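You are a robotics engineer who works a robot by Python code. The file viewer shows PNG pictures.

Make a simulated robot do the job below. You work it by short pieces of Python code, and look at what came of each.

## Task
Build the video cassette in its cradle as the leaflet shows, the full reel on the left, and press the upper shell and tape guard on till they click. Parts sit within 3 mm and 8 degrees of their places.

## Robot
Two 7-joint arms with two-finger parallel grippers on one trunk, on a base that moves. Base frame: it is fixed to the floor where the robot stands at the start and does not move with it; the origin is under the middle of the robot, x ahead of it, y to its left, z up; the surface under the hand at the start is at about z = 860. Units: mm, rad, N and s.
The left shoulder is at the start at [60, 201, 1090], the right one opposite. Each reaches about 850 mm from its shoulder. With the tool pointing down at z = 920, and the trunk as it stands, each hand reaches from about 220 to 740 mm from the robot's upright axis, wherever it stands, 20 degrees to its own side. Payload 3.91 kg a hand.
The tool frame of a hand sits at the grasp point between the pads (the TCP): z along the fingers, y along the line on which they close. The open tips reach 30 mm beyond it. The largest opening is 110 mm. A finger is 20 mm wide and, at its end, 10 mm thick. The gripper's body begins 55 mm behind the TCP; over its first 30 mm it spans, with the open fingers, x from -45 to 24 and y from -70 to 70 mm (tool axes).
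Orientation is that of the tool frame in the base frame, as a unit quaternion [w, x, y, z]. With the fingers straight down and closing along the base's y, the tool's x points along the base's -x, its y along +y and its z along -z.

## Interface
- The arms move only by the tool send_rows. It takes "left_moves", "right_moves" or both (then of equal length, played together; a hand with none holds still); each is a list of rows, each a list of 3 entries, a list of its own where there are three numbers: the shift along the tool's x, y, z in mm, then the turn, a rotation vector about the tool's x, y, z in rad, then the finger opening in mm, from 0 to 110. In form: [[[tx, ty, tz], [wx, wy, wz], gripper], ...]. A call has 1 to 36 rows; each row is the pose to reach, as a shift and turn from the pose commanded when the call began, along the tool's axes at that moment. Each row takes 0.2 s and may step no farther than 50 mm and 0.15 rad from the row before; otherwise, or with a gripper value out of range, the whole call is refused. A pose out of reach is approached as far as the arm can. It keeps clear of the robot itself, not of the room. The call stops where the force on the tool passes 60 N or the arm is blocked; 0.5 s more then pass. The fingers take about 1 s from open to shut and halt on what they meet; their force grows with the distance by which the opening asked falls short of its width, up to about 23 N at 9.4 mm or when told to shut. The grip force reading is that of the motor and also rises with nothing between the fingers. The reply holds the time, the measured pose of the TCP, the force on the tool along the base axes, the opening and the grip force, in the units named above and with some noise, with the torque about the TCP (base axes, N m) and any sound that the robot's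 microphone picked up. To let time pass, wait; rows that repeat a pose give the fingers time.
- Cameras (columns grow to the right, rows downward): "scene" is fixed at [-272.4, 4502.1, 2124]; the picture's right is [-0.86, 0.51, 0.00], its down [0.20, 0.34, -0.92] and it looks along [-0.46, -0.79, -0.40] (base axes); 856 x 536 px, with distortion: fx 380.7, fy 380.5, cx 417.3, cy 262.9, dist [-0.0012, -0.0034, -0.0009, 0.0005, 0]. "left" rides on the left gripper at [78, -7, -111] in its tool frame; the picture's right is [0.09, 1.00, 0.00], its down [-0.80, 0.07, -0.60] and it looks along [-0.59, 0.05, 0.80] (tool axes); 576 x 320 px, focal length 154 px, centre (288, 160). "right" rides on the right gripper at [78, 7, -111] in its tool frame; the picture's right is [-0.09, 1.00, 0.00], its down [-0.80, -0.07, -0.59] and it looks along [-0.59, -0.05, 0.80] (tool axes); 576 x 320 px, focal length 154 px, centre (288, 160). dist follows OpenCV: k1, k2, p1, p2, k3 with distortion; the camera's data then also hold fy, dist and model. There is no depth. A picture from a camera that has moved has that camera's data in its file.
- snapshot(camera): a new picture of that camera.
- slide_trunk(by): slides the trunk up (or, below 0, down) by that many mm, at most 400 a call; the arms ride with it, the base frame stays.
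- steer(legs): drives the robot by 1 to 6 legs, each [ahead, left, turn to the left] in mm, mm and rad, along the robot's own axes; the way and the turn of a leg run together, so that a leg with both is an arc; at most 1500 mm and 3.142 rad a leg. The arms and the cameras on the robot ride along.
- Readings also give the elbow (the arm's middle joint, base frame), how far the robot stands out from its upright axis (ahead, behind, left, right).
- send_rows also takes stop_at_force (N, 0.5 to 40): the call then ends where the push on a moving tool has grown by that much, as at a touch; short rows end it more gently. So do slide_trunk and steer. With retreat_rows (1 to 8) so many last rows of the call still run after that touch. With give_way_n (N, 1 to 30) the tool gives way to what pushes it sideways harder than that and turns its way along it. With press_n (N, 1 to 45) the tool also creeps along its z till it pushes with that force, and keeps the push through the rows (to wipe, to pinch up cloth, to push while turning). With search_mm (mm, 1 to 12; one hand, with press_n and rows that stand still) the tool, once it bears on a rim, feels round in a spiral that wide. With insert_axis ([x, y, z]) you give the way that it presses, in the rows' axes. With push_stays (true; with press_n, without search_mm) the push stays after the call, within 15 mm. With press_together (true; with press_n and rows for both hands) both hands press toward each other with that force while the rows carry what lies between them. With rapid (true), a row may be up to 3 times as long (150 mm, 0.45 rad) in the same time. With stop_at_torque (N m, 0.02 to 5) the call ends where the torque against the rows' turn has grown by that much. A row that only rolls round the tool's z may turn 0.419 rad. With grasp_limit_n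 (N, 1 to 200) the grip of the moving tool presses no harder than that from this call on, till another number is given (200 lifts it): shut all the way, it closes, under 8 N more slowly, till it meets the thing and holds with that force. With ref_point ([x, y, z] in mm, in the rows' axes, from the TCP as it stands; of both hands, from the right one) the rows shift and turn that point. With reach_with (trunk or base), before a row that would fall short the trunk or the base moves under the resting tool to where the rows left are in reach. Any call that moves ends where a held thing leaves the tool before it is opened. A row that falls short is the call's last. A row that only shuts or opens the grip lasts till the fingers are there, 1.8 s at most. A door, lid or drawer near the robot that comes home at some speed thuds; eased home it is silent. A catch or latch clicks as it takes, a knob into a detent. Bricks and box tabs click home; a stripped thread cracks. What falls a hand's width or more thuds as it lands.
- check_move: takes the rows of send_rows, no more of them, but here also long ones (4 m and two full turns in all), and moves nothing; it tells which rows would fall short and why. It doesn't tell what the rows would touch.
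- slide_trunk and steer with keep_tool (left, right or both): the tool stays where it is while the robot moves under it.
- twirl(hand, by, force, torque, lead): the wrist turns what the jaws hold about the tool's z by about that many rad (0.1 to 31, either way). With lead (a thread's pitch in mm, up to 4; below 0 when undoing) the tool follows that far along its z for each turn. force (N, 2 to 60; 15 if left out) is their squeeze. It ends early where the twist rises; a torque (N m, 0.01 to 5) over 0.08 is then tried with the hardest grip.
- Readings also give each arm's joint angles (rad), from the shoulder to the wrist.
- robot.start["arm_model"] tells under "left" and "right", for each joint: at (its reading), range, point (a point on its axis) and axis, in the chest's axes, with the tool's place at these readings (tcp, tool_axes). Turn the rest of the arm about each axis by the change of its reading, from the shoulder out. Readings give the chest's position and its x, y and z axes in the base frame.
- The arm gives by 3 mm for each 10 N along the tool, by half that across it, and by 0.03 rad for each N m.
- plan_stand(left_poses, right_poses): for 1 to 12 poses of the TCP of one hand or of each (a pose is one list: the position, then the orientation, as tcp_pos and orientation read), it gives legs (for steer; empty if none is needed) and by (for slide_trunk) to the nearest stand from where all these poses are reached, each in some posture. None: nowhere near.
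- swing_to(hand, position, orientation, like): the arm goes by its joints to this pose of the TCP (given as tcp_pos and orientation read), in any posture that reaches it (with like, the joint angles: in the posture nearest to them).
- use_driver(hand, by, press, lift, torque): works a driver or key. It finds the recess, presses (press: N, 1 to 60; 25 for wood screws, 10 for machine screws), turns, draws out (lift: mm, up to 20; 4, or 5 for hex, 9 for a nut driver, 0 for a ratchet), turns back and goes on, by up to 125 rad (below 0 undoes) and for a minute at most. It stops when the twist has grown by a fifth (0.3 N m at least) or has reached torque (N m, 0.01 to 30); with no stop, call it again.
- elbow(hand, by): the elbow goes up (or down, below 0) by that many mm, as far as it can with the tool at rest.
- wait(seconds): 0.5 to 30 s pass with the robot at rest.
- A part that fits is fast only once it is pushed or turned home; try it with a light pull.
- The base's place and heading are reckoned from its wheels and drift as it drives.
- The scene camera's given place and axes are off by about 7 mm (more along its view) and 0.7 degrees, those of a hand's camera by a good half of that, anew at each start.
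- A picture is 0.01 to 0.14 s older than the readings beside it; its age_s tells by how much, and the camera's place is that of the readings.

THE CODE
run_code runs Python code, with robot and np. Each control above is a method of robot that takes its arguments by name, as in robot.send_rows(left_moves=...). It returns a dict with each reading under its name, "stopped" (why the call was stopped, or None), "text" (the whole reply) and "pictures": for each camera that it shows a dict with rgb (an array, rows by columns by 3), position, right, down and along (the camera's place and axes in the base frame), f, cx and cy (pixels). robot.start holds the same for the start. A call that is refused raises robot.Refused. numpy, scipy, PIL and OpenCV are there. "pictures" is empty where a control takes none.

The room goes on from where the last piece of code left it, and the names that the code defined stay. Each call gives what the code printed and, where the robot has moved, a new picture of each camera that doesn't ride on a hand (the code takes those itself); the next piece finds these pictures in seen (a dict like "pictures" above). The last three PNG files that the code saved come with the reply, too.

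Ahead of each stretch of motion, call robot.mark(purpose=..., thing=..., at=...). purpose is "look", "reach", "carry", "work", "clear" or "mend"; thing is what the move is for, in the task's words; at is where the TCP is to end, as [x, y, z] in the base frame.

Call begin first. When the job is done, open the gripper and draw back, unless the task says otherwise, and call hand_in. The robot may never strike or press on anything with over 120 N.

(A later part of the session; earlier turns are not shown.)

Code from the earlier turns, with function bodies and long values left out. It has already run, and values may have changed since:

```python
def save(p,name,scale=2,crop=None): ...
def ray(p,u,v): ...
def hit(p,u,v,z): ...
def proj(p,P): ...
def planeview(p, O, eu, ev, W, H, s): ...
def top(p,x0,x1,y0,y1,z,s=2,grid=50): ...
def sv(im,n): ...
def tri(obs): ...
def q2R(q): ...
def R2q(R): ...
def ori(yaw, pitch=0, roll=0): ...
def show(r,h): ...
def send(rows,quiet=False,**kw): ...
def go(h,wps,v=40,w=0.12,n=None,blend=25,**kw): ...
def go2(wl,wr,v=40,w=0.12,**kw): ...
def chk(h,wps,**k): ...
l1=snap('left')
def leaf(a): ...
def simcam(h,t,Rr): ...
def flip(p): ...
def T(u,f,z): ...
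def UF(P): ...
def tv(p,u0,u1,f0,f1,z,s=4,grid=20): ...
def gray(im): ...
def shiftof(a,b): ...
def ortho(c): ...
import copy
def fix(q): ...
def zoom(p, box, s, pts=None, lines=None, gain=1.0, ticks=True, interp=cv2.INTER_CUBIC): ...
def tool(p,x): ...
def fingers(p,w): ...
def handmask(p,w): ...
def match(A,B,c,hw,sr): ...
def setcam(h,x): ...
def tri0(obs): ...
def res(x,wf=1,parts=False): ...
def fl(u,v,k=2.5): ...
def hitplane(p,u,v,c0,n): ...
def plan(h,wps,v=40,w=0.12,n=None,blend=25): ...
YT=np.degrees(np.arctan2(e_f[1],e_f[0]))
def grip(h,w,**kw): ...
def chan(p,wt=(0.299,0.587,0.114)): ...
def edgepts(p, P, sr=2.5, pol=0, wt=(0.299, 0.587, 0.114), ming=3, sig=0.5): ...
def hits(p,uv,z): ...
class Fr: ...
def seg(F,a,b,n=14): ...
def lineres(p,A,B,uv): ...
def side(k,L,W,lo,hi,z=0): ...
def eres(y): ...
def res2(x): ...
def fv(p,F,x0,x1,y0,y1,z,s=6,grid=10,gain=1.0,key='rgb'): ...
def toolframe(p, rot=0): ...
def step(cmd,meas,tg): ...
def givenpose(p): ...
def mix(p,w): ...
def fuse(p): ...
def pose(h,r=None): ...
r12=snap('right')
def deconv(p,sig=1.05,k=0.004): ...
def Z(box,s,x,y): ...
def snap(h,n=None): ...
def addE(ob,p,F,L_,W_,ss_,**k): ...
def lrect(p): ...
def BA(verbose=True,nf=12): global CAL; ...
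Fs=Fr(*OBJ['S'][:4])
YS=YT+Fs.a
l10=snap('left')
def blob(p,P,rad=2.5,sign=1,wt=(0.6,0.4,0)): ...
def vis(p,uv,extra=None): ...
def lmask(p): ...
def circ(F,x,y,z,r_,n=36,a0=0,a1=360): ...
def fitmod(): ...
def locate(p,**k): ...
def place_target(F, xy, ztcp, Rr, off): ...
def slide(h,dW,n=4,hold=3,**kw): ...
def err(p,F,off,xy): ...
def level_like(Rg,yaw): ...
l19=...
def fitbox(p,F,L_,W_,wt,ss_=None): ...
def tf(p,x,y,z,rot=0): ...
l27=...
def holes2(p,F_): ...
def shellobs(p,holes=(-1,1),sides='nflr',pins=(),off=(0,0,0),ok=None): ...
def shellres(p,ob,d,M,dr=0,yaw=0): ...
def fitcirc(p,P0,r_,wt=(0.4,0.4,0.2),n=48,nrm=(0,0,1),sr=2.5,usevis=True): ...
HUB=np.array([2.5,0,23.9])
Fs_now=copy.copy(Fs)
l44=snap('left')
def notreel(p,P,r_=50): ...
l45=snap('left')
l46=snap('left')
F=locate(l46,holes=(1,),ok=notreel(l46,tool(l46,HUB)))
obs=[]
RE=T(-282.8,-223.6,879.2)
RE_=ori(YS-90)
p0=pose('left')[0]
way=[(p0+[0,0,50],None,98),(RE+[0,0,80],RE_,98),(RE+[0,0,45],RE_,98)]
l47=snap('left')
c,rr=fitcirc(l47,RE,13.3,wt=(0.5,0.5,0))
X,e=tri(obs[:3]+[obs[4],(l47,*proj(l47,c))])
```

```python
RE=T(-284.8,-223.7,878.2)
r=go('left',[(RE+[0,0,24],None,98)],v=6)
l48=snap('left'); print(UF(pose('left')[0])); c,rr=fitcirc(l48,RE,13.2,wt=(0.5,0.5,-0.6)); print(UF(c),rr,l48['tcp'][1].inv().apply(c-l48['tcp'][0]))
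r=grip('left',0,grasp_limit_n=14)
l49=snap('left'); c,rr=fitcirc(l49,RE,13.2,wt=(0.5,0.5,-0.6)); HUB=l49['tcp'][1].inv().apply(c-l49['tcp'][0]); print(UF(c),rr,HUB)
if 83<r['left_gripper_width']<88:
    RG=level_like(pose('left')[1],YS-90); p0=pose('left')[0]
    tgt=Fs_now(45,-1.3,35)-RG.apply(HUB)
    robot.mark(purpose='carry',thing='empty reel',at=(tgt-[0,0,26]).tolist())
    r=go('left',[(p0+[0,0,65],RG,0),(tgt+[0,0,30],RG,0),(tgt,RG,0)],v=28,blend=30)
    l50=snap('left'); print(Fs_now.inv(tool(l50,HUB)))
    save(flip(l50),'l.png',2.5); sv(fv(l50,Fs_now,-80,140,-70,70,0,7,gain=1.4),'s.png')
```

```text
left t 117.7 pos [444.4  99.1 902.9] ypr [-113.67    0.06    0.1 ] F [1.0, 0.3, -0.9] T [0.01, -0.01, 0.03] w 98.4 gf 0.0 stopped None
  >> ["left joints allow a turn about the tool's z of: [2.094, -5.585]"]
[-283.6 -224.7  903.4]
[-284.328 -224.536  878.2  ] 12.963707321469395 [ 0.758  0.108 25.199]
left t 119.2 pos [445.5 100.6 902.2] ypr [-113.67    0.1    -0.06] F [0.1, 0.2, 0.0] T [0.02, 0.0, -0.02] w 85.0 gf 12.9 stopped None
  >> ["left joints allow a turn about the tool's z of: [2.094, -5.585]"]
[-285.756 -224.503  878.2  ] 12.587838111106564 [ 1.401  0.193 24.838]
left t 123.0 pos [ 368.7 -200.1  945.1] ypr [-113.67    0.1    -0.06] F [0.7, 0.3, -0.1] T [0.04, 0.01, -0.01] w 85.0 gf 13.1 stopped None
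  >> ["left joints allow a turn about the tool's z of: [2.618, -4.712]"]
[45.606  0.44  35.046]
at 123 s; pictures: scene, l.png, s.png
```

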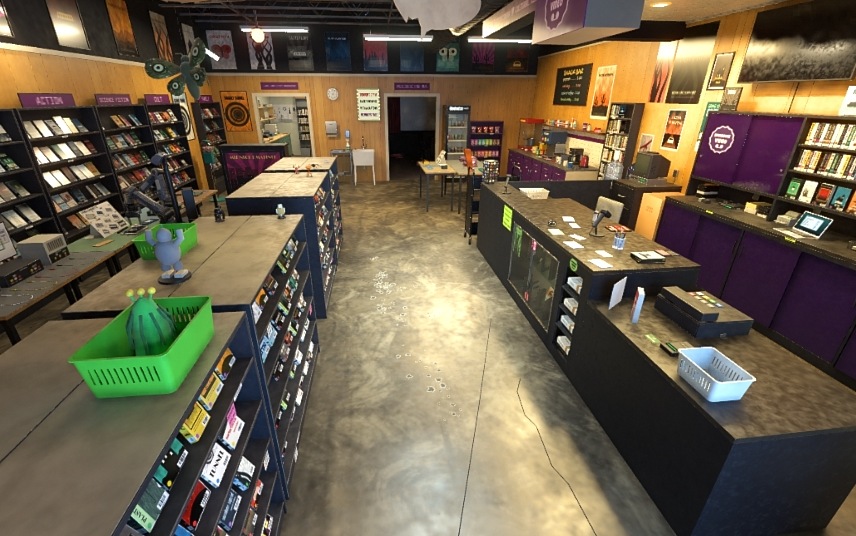

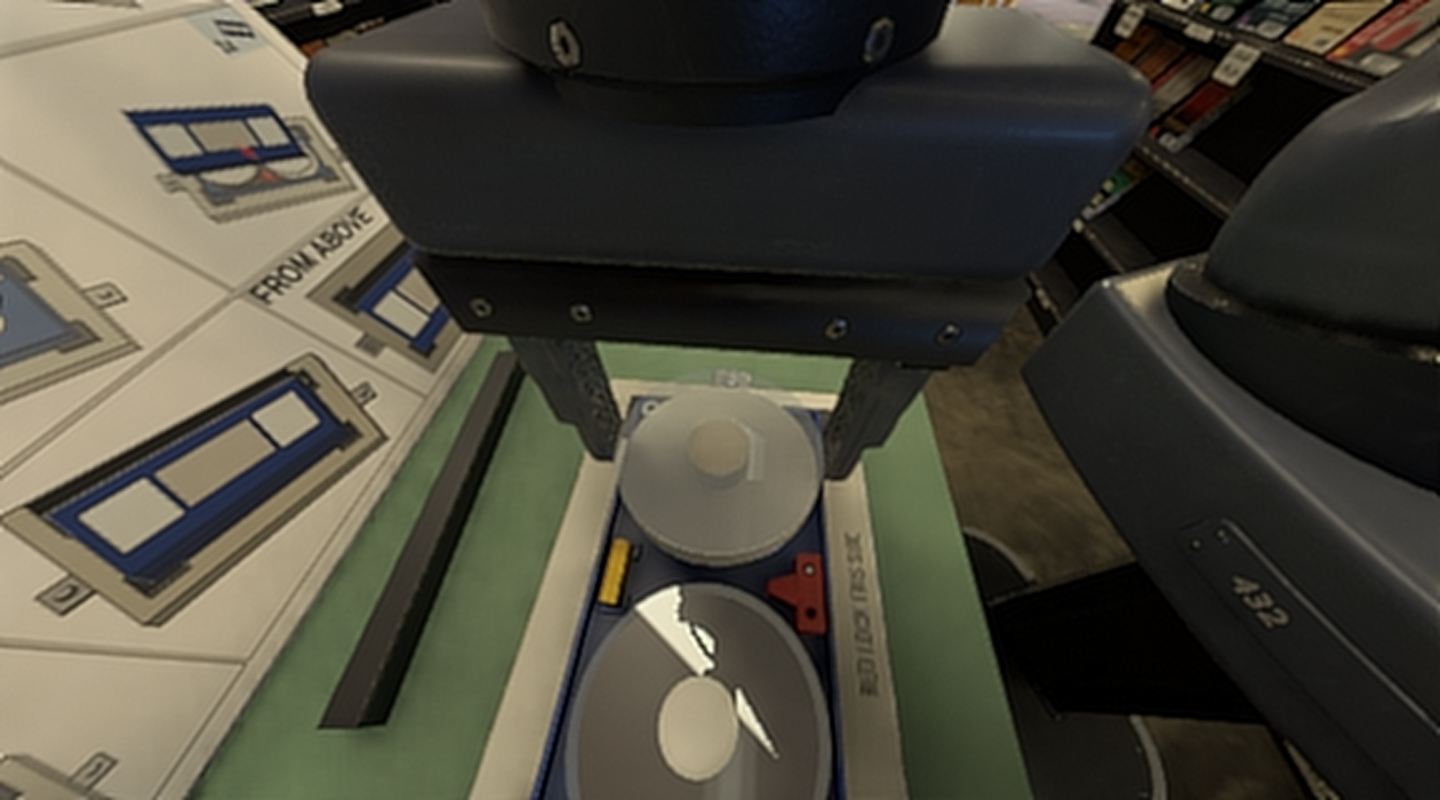

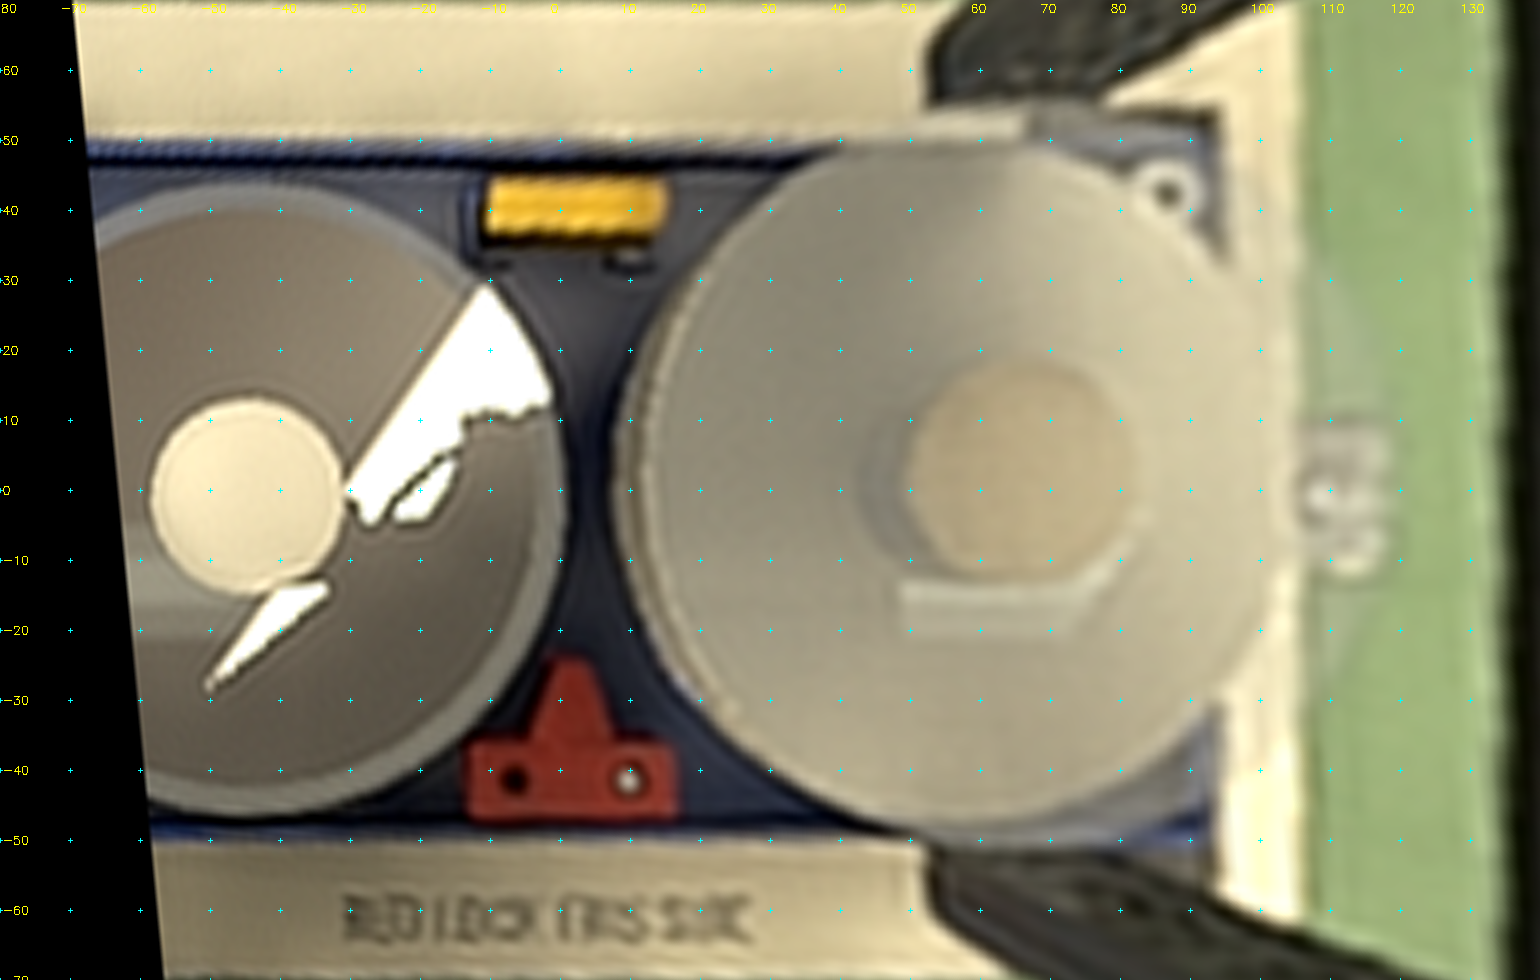

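```python
HUB=np.array([0.8,0.05,24.9]); p0=pose('left')[0]
r=go('left',[(p0+np.array([-0.2,-1.4,-4])@Fs.M,None,0),(p0+np.array([-0.2,-1.4,-19])@Fs.M,None,0)],v=3,stop_at_force=3)
def loc2(p):
    a=fitbox(p,Fs_now,183.8,100.2,(0.5,0.5,-1),[('n',-50,20),('f',-55,20)]); dy=(a['n'][0]+a['f'][0])/2
    b=fitbox(p,Fr(*UF(Fs_now(0.5,-40.6,5.5)),Fs.a),28,9,(1,-0.5,-0.5),[('l',-3,3),('r',-3,3)]); c,rr=fitcirc(p,Fs_now(-44.5,-1.5,8),13.3); c=Fs_now.inv(c)
    dx=((b['l'][0]+b['r'][0])/2+0.5+c[0]+45.4)/2; print('hub1',c,'d',dx,dy)
    F=copy.copy(Fs_now); F.o=Fs_now(dx,dy,0); return F
l51=snap('left'); F=loc2(l51); print(F.inv(tool(l51,HUB)))
sv(fv(l51,F,-80,140,-70,70,F.inv(tool(l51,HUB))[2],7,gain=1.4),'s.png')
```

```text
left t 125.3 pos [ 366.8 -198.3  925.2] ypr [-113.67   -0.      0.  ] F [0.5, 0.4, -0.5] T [0.01, 0.0, 0.05] w 85.0 gf 13.5 stopped None
  >> ["left joints allow a turn about the tool's z of: [2.618, -4.712]"]
{'n': (-50.18, -0.05), 'f': (49.52, -0.17)}
{'r': (12.92, 2.59)}
Traceback (most recent call last):
  File "code64", line 8, in <module>
    l51=snap('left'); F=loc2(l51); print(F.inv(tool(l51,HUB)))
                        ~~~~^^^^^
  File "code64", line 6, in loc2
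    dx=((b['l'][0]+b['r'][0])/2+0.5+c[0]+45.4)/2; print('hub1',c,'d',dx,dy)
         ~^^^^^
KeyError: 'l'
at 125 s; pictures: scene
```

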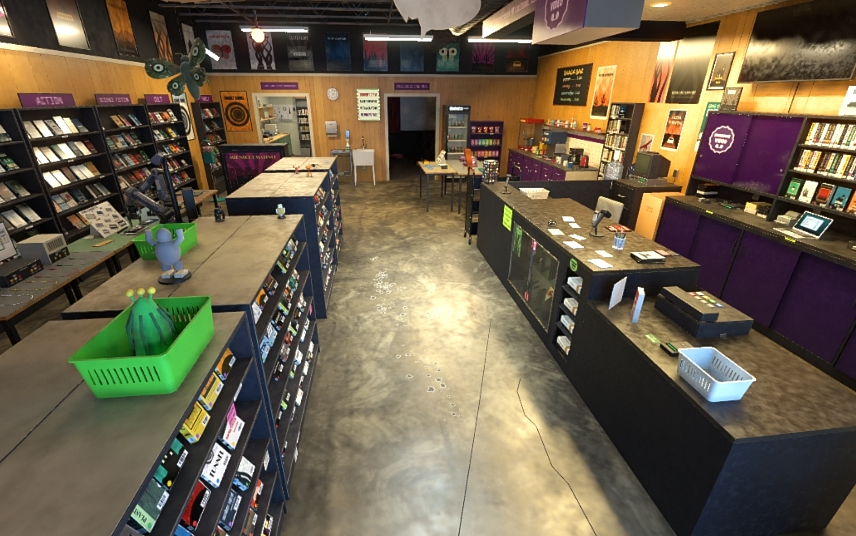

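```python
def loc2(p):
    a=fitbox(p,Fs_now,183.8,100.2,(0.5,0.5,-1),[('n',-50,20),('f',-55,20)]); dy=(a['n'][0]+a['f'][0])/2
    c,rr=fitcirc(p,Fs_now(-44.5,-1.5,8),13.3); c=Fs_now.inv(c); dx=c[0]+45.2; print('hub1',c,'d',dx,dy)
    F=copy.copy(Fs_now); F.o=Fs_now(dx,dy,0); return F
F=loc2(l51); print(F.inv(tool(l51,HUB)))
sv(fv(l51,F,-80,140,-70,70,F.inv(tool(l51,HUB))[2],7,gain=1.4),'s.png'); sv(fv(l51,F,-80,140,-70,70,6,7,gain=1.4),'r.png')
```

```text
{'n': (-50.18, -0.05), 'f': (49.52, -0.17)}
hub1 [-45.618  -1.541   8.   ] d -0.4178054373300384 -0.3299999999999983
[44.767 -2.186 15.536]
at 125 s; pictures: s.png, r.png
```

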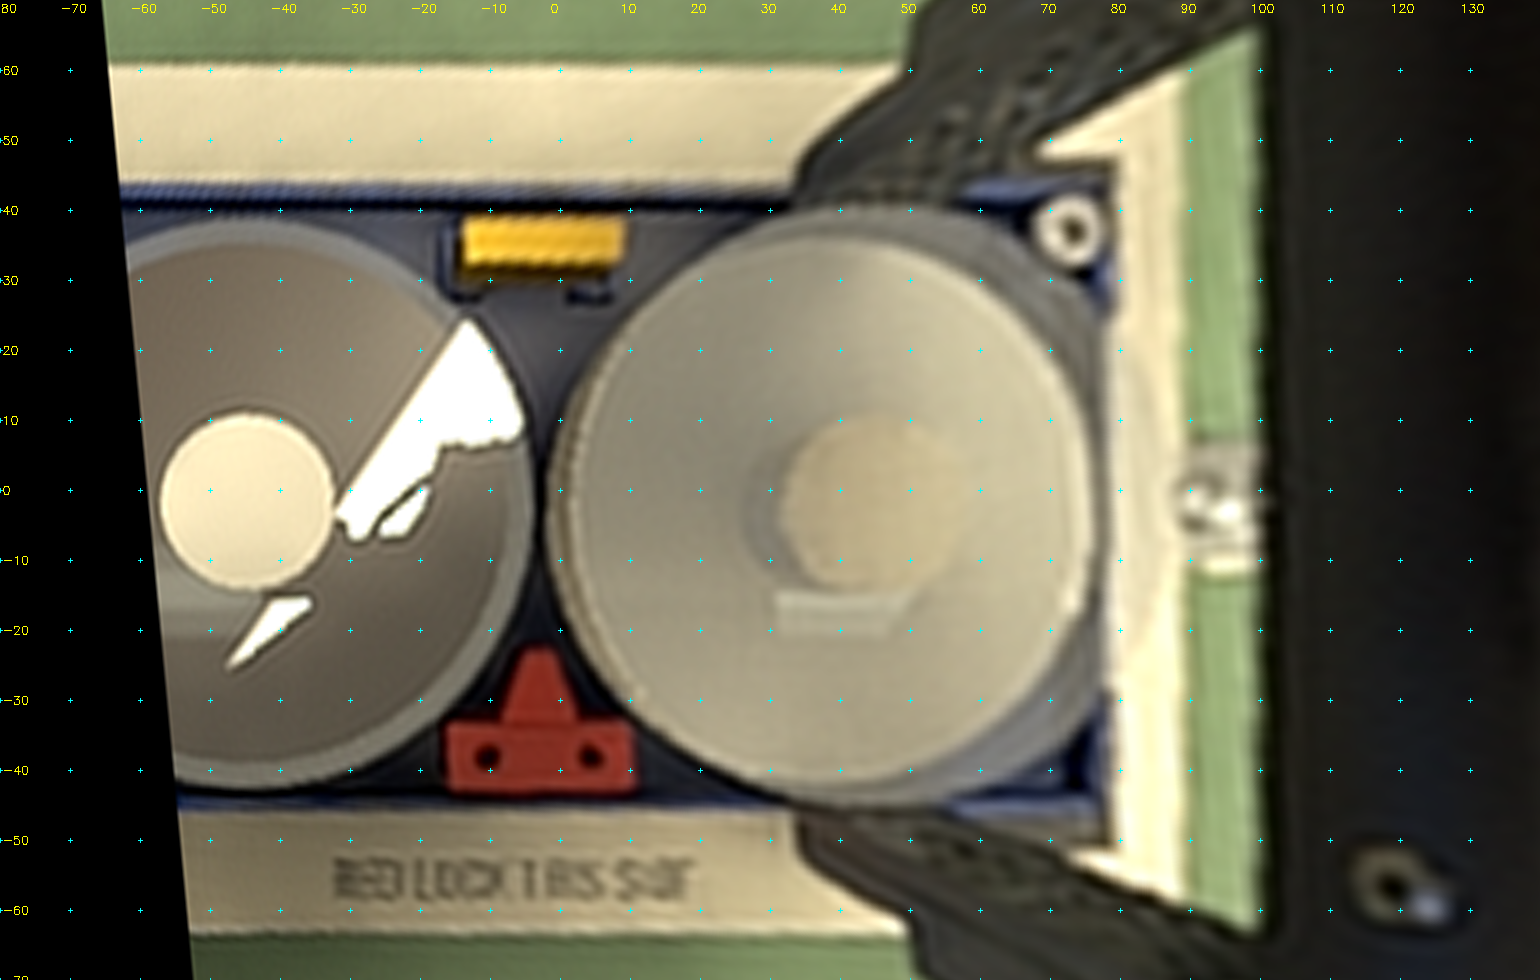

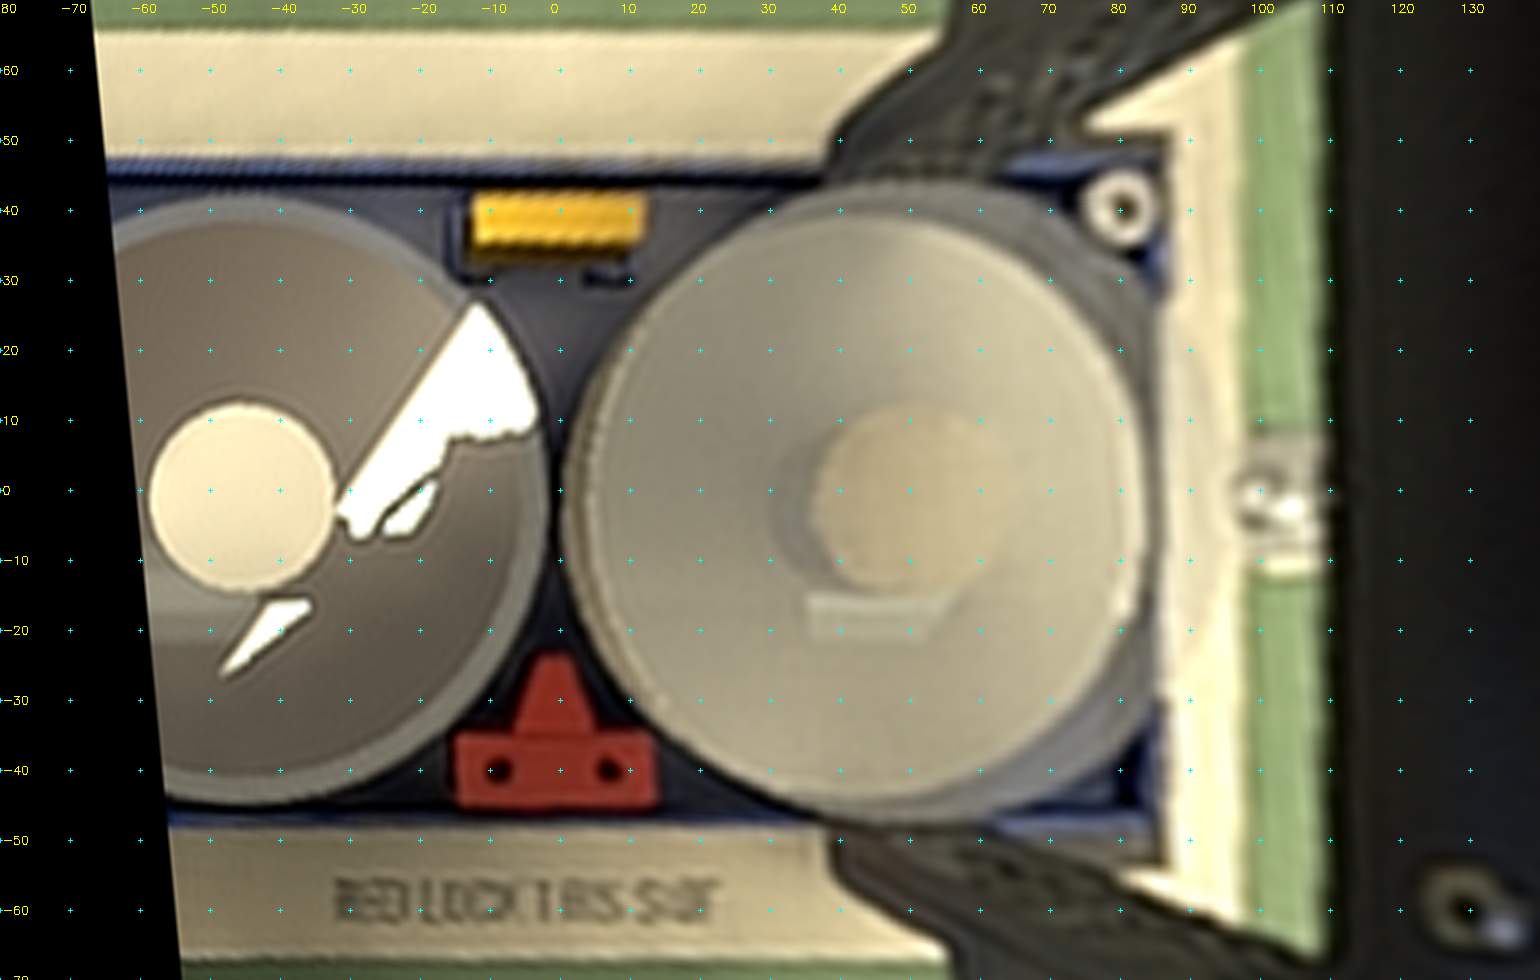

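```python
p0=pose('left')[0]
r=go('left',[(p0+np.array([0.1,0.4,-2])@Fs.M,None,0),(p0+np.array([0.1,0.4,-11])@Fs.M,None,0)],v=2,stop_at_force=3)
l52=snap('left'); F=loc2(l52); X=F.inv(tool(l52,HUB)); print(X)
if X[2]<9.5:
    robot.mark(purpose='clear',thing='empty reel',at=(pose('left')[0]+[0,0,70]).tolist())
    r=grip('left',98); l53=snap('left'); F=loc2(l53); sv(fv(l53,F,-80,140,-70,70,7,7,gain=1.4),'r.png')
sv(fv(l52,F,-80,140,-70,70,7,7,gain=1.4),'s.png')
sv(tv(r12,170,400,-240,-85,872,6.5,10),'l.png')
```

```text
left t 127.5 pos [ 369.  -198.4  917.2] ypr [-113.67   -0.      0.  ] F [1.0, 0.9, -0.8] T [0.03, 0.01, -0.02] w 85.0 gf 12.7 stopped stopped in row 8 (left hand): the force on the tool changed by as much as was asked; the commanded pose now lies on the row's line, as far along as the tool got
  >> ["left joints allow a turn about the tool's z of: [2.618, -4.712]", "stopped in row 8 (left hand): the force on the tool changed by as much as was asked; the commanded pose now lies on the row's line, as far along as the tool got"]
{'n': (-49.45, 0.05), 'f': (50.39, -0.19)}
hub1 [-45.299  -0.719   8.   ] d -0.098949852979338 0.46999999999999886
[45.294 -1.44   7.235]
left t 128.4 pos [ 368.  -199.4  917.7] ypr [-113.67    0.03   -0.16] F [-0.2, 0.3, 0.4] T [0.01, 0.02, -0.01] w 97.7 gf 0.0 stopped None
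  >> ["left joints allow a turn about the tool's z of: [2.618, -4.712]"]
{'n': (-49.47, -0.05), 'f': (50.48, 0.01)}
hub1 [-44.706  -0.702   8.   ] d 0.49406328269935784 0.504999999999999
at 128 s; pictures: scene, r.png, s.png, l.png
```

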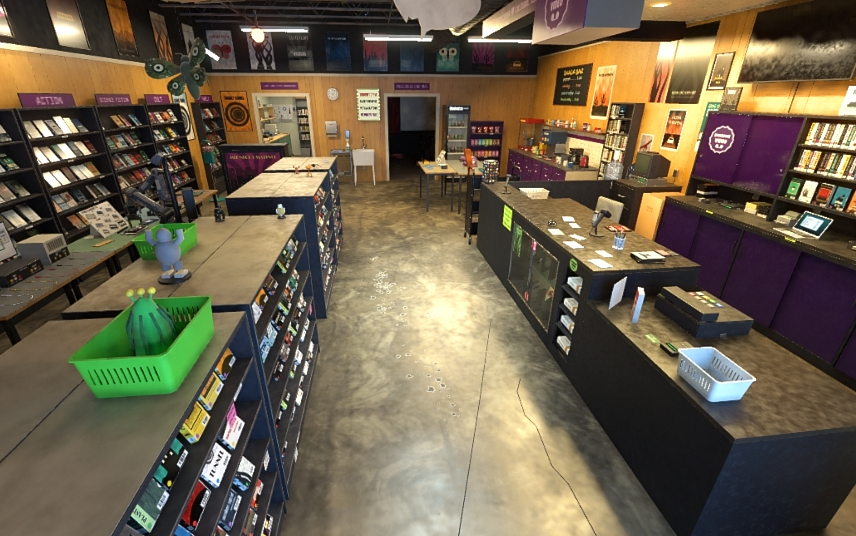

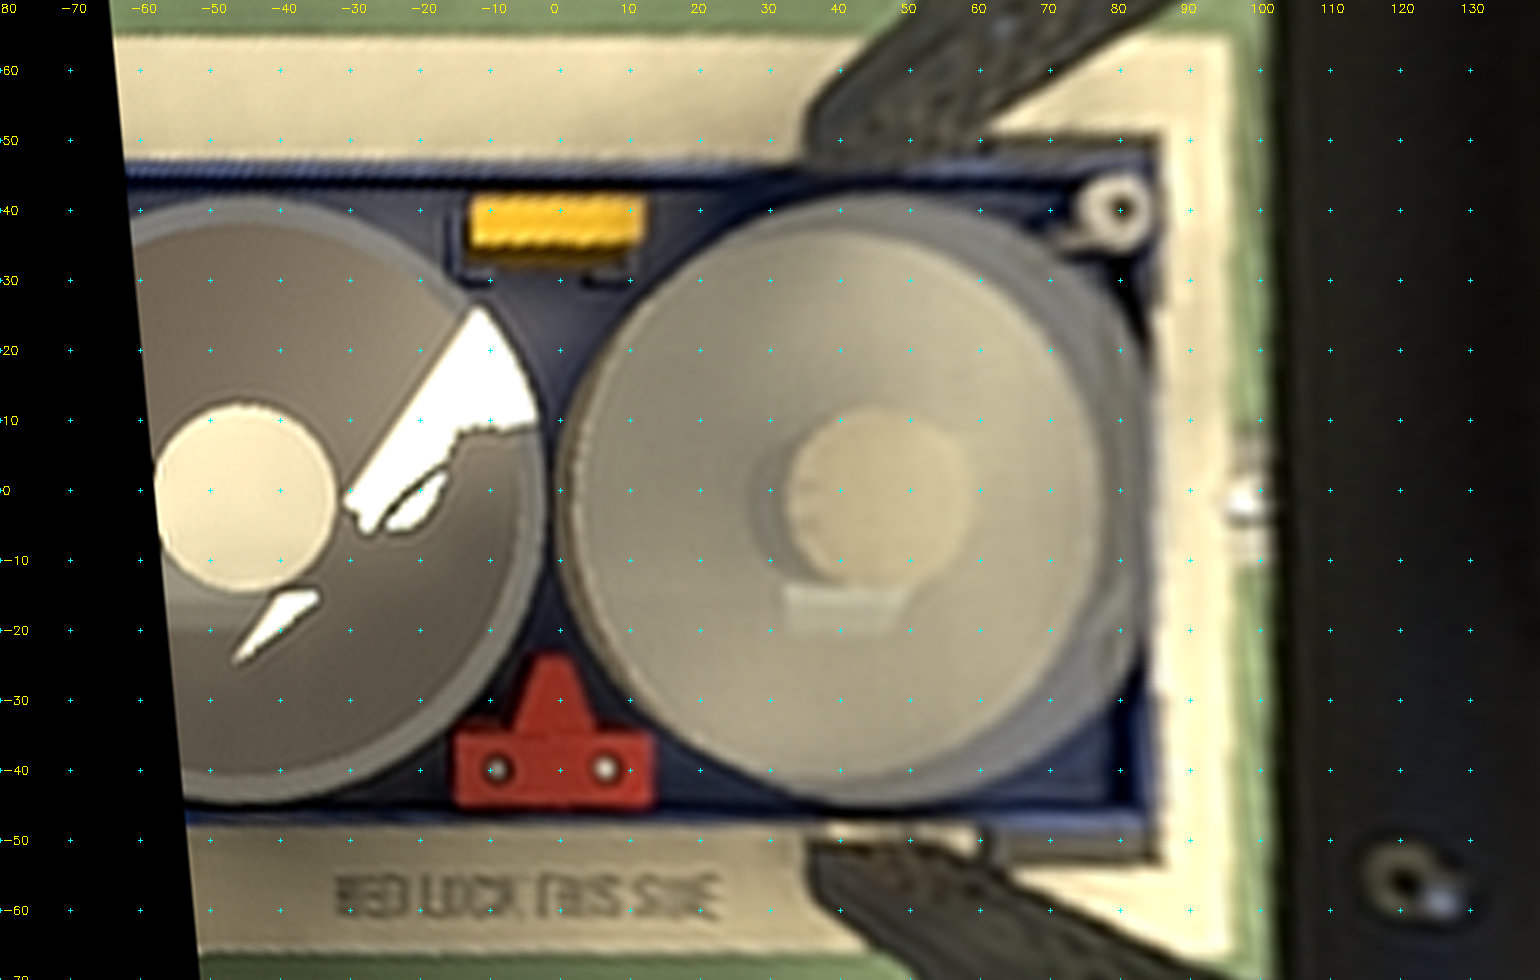

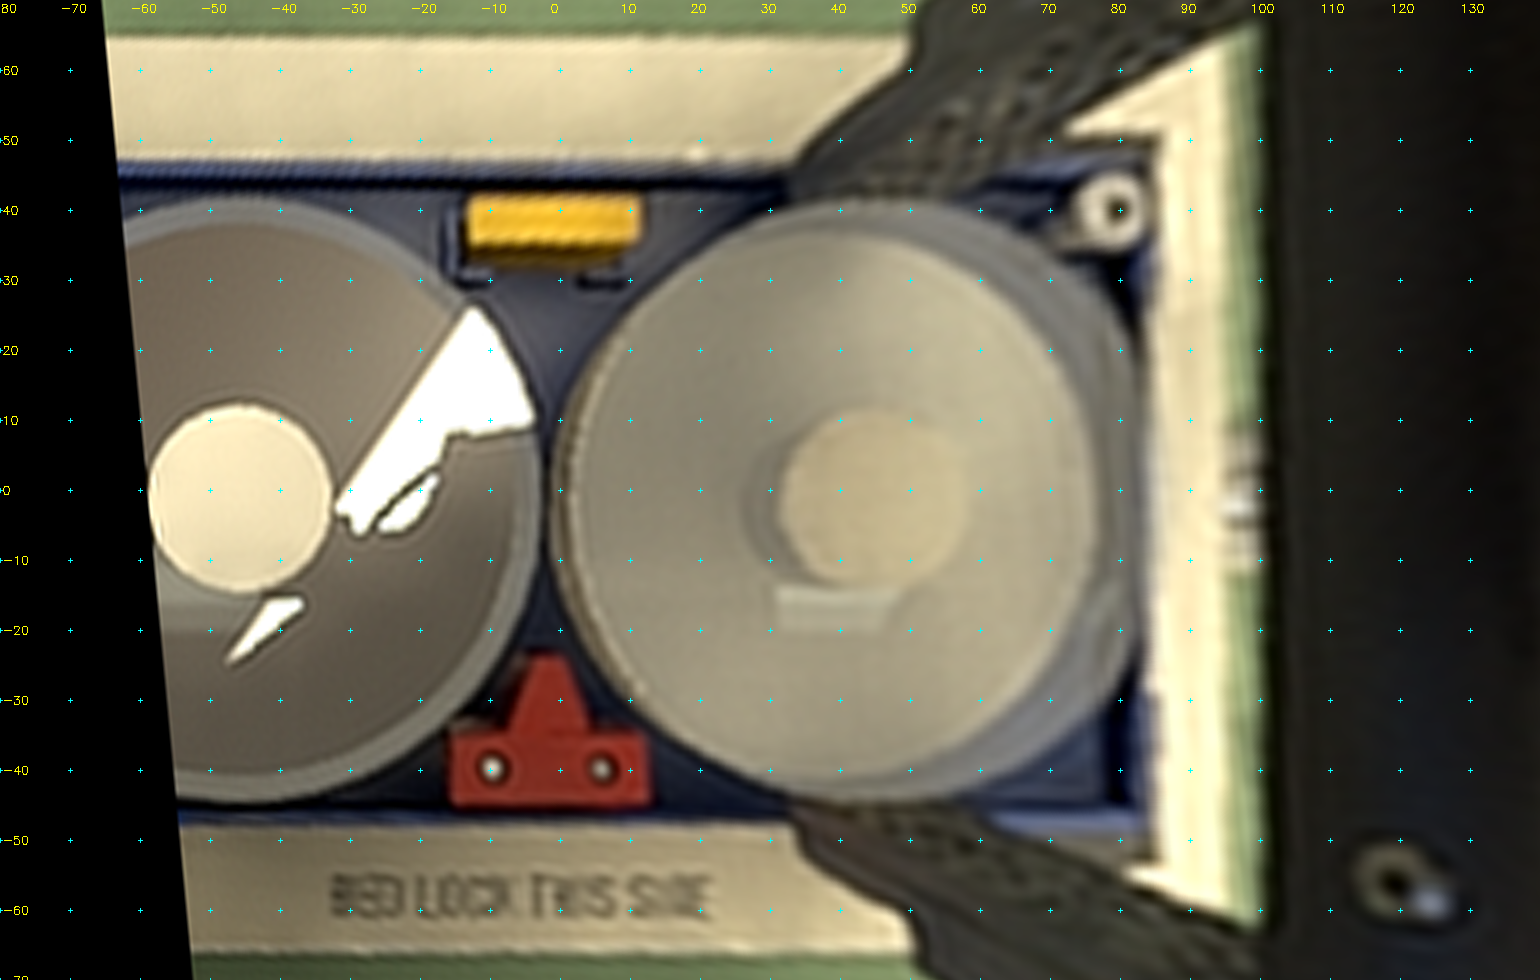

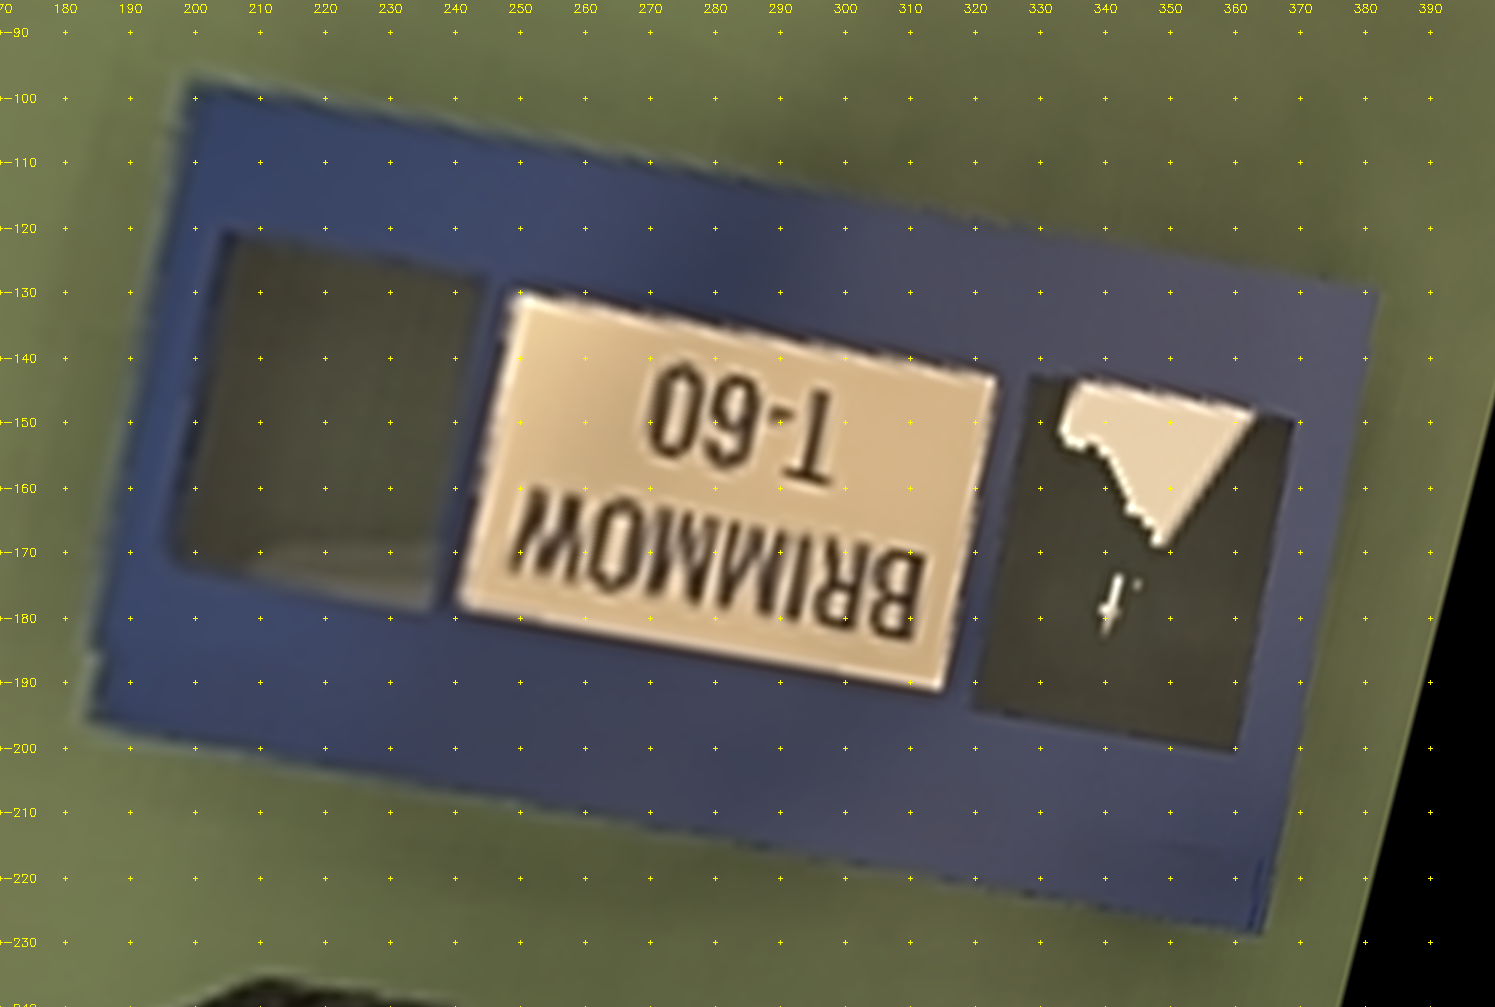

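```python
Fu=Fr(282.8,-162.9,875,-10.1); r12['w']=110
a=fitbox(r12,Fu,183.8,100.2,(0.5,0.5,-1),[('n',-80,80),('f',-80,80),('l',-35,45),('r',-35,45)])
RU=ori(YT+Fu.a+90); p0=pose('left')[0]
robot.mark(purpose='reach',thing='upper shell',at=Fu(0,0,20).tolist())
wl=[(p0+[0,0,65],None,98),(Fs(-220,-10,115),ori(YS-90,30),98)]
chk('left',wl,v=30)
r=go2(wl,[(Fu(0,0,48),RU,110)],v=30)
l54=snap('left'); r13=snap('right'); print(Fu.inv(pose('right')[0]))
a=fitbox(r13,Fu,183.8,100.2,(0.5,0.5,-1),[('n',15,80),('f',15,80),('r',-35,45)])
sv(fv(l54,Fs_now,-120,120,-70,70,7.5,6.5,gain=1.4),'l.png'); sv(fv(r13,Fu,-100,110,-65,65,0,7,gain=1.4),'r.png')
```

```text
{'n': (-50.17, -0.01), 'f': (49.65, 0.03), 'l': (-91.83, -0.02), 'r': (91.75, -0.09)}
14 every row is in reach
left t 131.6 pos [ 466.9   51.8 1000. ] ypr [-114.14   30.15    0.51] F [0.1, -0.3, 0.4] T [-0.02, 0.03, 0.02] w 97.7 gf 0.1 stopped None
  >> ["left joints allow a turn about the tool's z of: [2.094, -5.411]", "right joints allow a turn about the tool's z of: [5.76, -1.745]"]
right t 131.6 pos [ 280.6 -446.7  922.8] ypr [56.97  0.16  0.05] F [0.0, 0.5, -0.1] T [0.01, 0.03, -0.01] w 110.2 gf 0.1 stopped None
  >> ["left joints allow a turn about the tool's z of: [2.094, -5.411]", "right joints allow a turn about the tool's z of: [5.76, -1.745]"]
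[-0.196  0.506 48.882]
{'n': (-49.63, -0.08), 'f': (49.66, -0.09), 'r': (91.42, -0.11)}
at 132 s; pictures: scene, l.png, r.png
```

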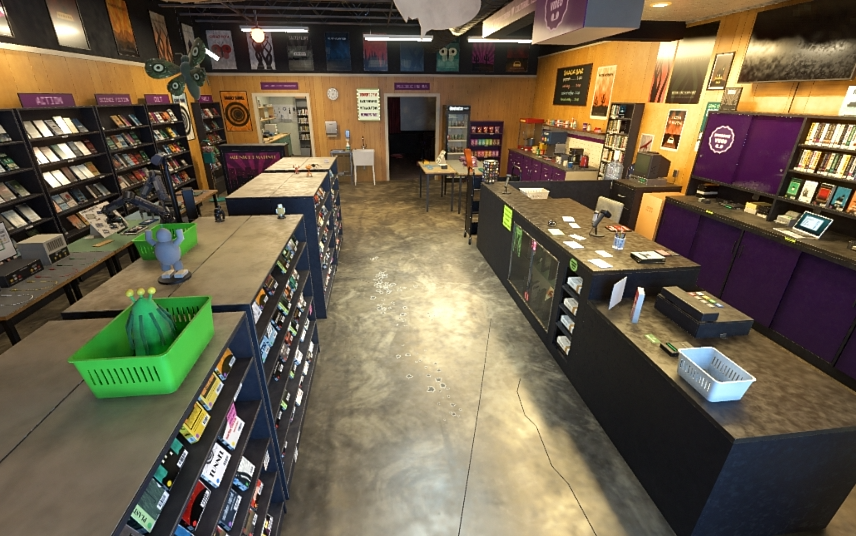

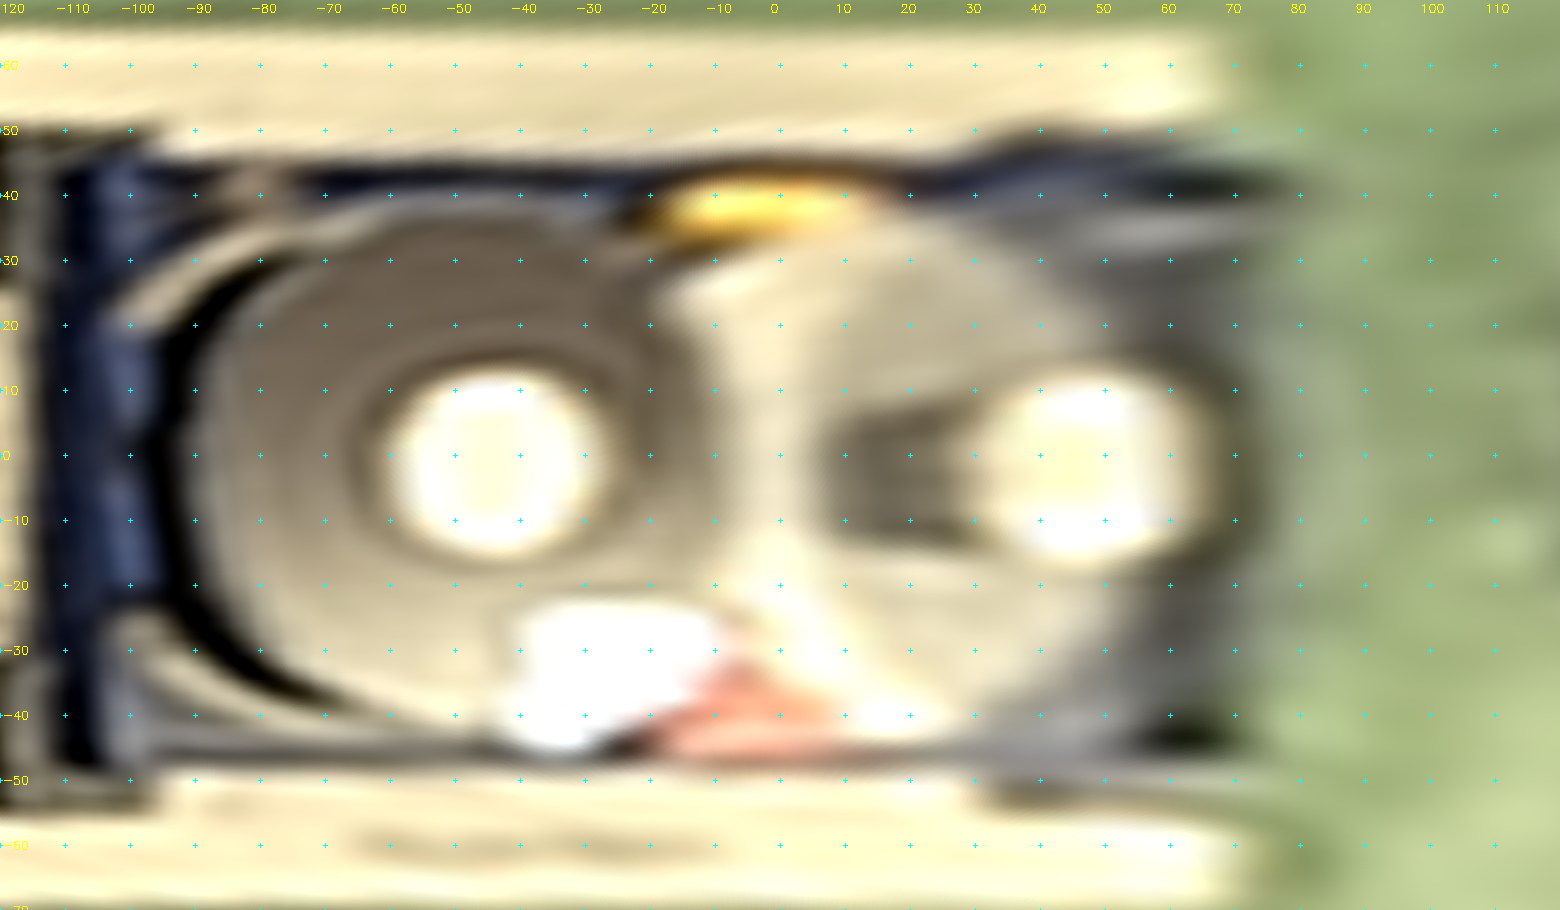

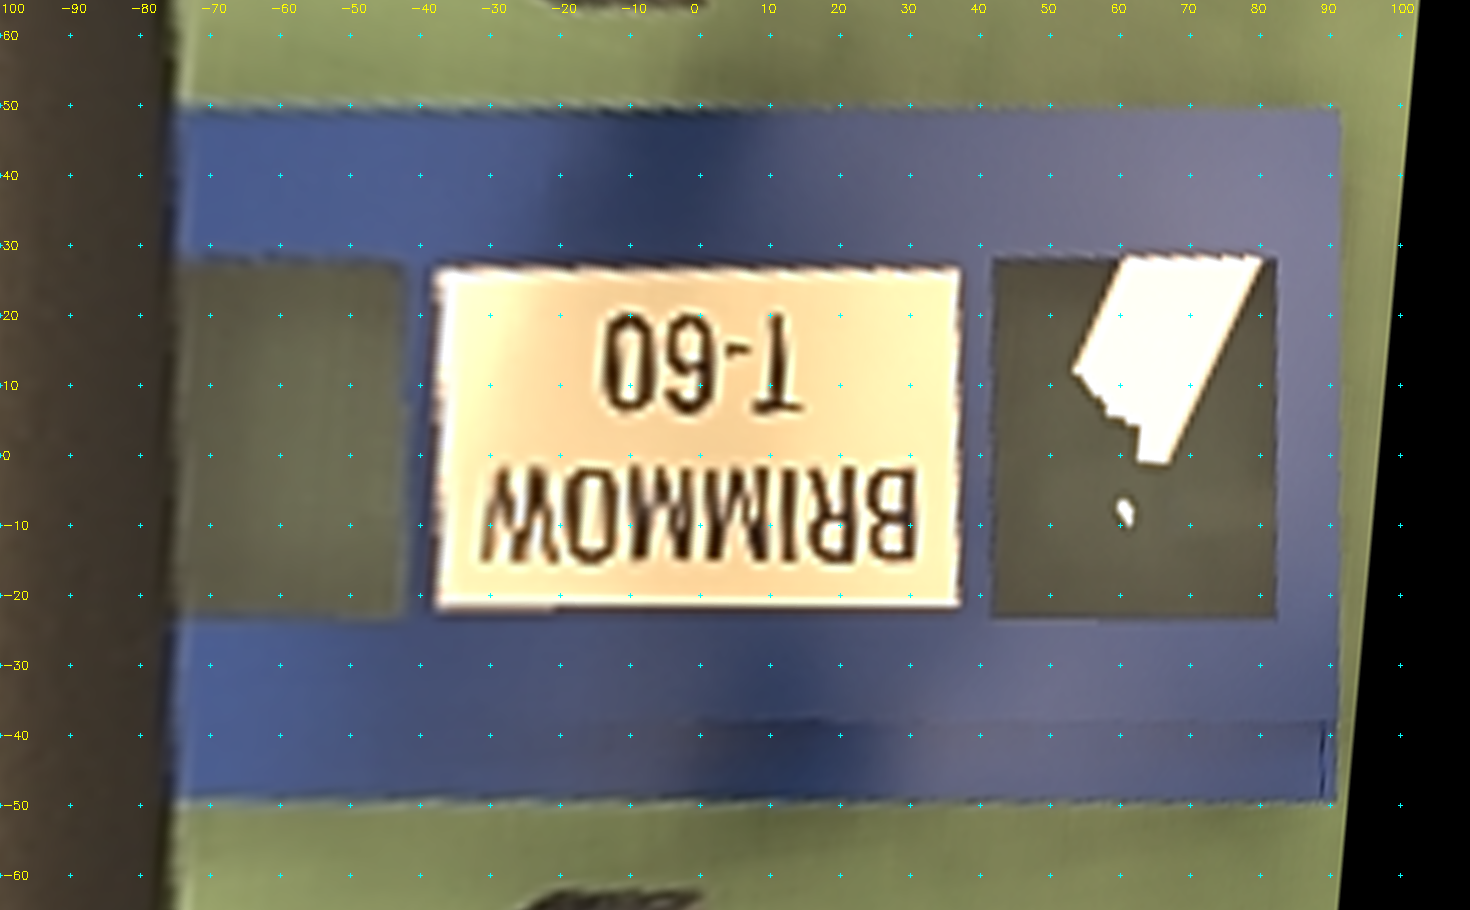

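```python
r=go('right',[(Fu(-0.2,-0.3,36),None,110),(Fu(-0.2,-0.3,21),None,110)],v=5,stop_at_force=4)
r14=snap('right'); print(Fu.inv(pose('right')[0])); a=fitbox(r14,Fu,183.8,100.2,(0.5,0.5,-1),[('n',25,80),('f',25,80),('r',-10,45)])
if not r['stopped']:
    r=grip('right',0,grasp_limit_n=22)
    r15=snap('right'); print(Fu.inv(pose('right')[0])); ZU=-(Fu.inv(r15['tcp'][0])[2]+Fu.inv(r14['tcp'][0])[2])/2-0.3
    a=fitbox(r15,tf(r15,0,0,ZU,-90),183.8,100.2,(0.5,0.5,-1),[('n',25,80),('f',25,80),('r',-10,45)])
    a=fitbox(r15,tf(r15,2.6,0,ZU,-90),75.5,48.5,(0.5,0.5,0))
    sv(fv(r15,toolframe(r15,-90),-70,110,-65,65,ZU,8,gain=1.4),'r.png')
    RG=level_like(pose('right')[1],YS-90); RM=level_like(pose('right')[1],-28); p0=pose('right')[0]
    way=[(p0+[0,0,70],None,0),(T(130,-170,990),RM,0),(Fs_now(0,0,100),RG,0),(Fs_now(0,0,62),RG,0)]
    chk('right',way,v=30,w=0.125,blend=30)
```

```text
right t 133.6 pos [ 279.4 -443.9  895.5] ypr [56.97  0.16  0.05] F [0.6, -0.5, 0.1] T [-0.05, 0.0, 0.01] w 110.2 gf 0.0 stopped None
  >> ["right joints allow a turn about the tool's z of: [5.76, -2.094]"]
[-0.932 -1.587 20.994]
{'n': (-50.41, 0.03), 'f': (49.12, 0.15), 'r': (91.27, 0.02)}
right t 134.9 pos [ 279.5 -443.7  896.7] ypr [56.97 -0.01 -0.26] F [1.2, -0.3, 0.0] T [0.0, -0.01, -0.01] w 100.0 gf 22.7 stopped None
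  >> ["right joints allow a turn about the tool's z of: [5.76, -2.094]"]
[-1.205 -1.219 21.889]
{'n': (-49.55, -0.09), 'f': (50.32, 0.05), 'r': (92.16, -0.17)}
{'n': (-24.06, 0.22), 'f': (24.32, -0.14), 'l': (-37.22, 0.06), 'r': (37.06, 0.08)}
30 every row is in reach
at 135 s; pictures: scene, r.png
```

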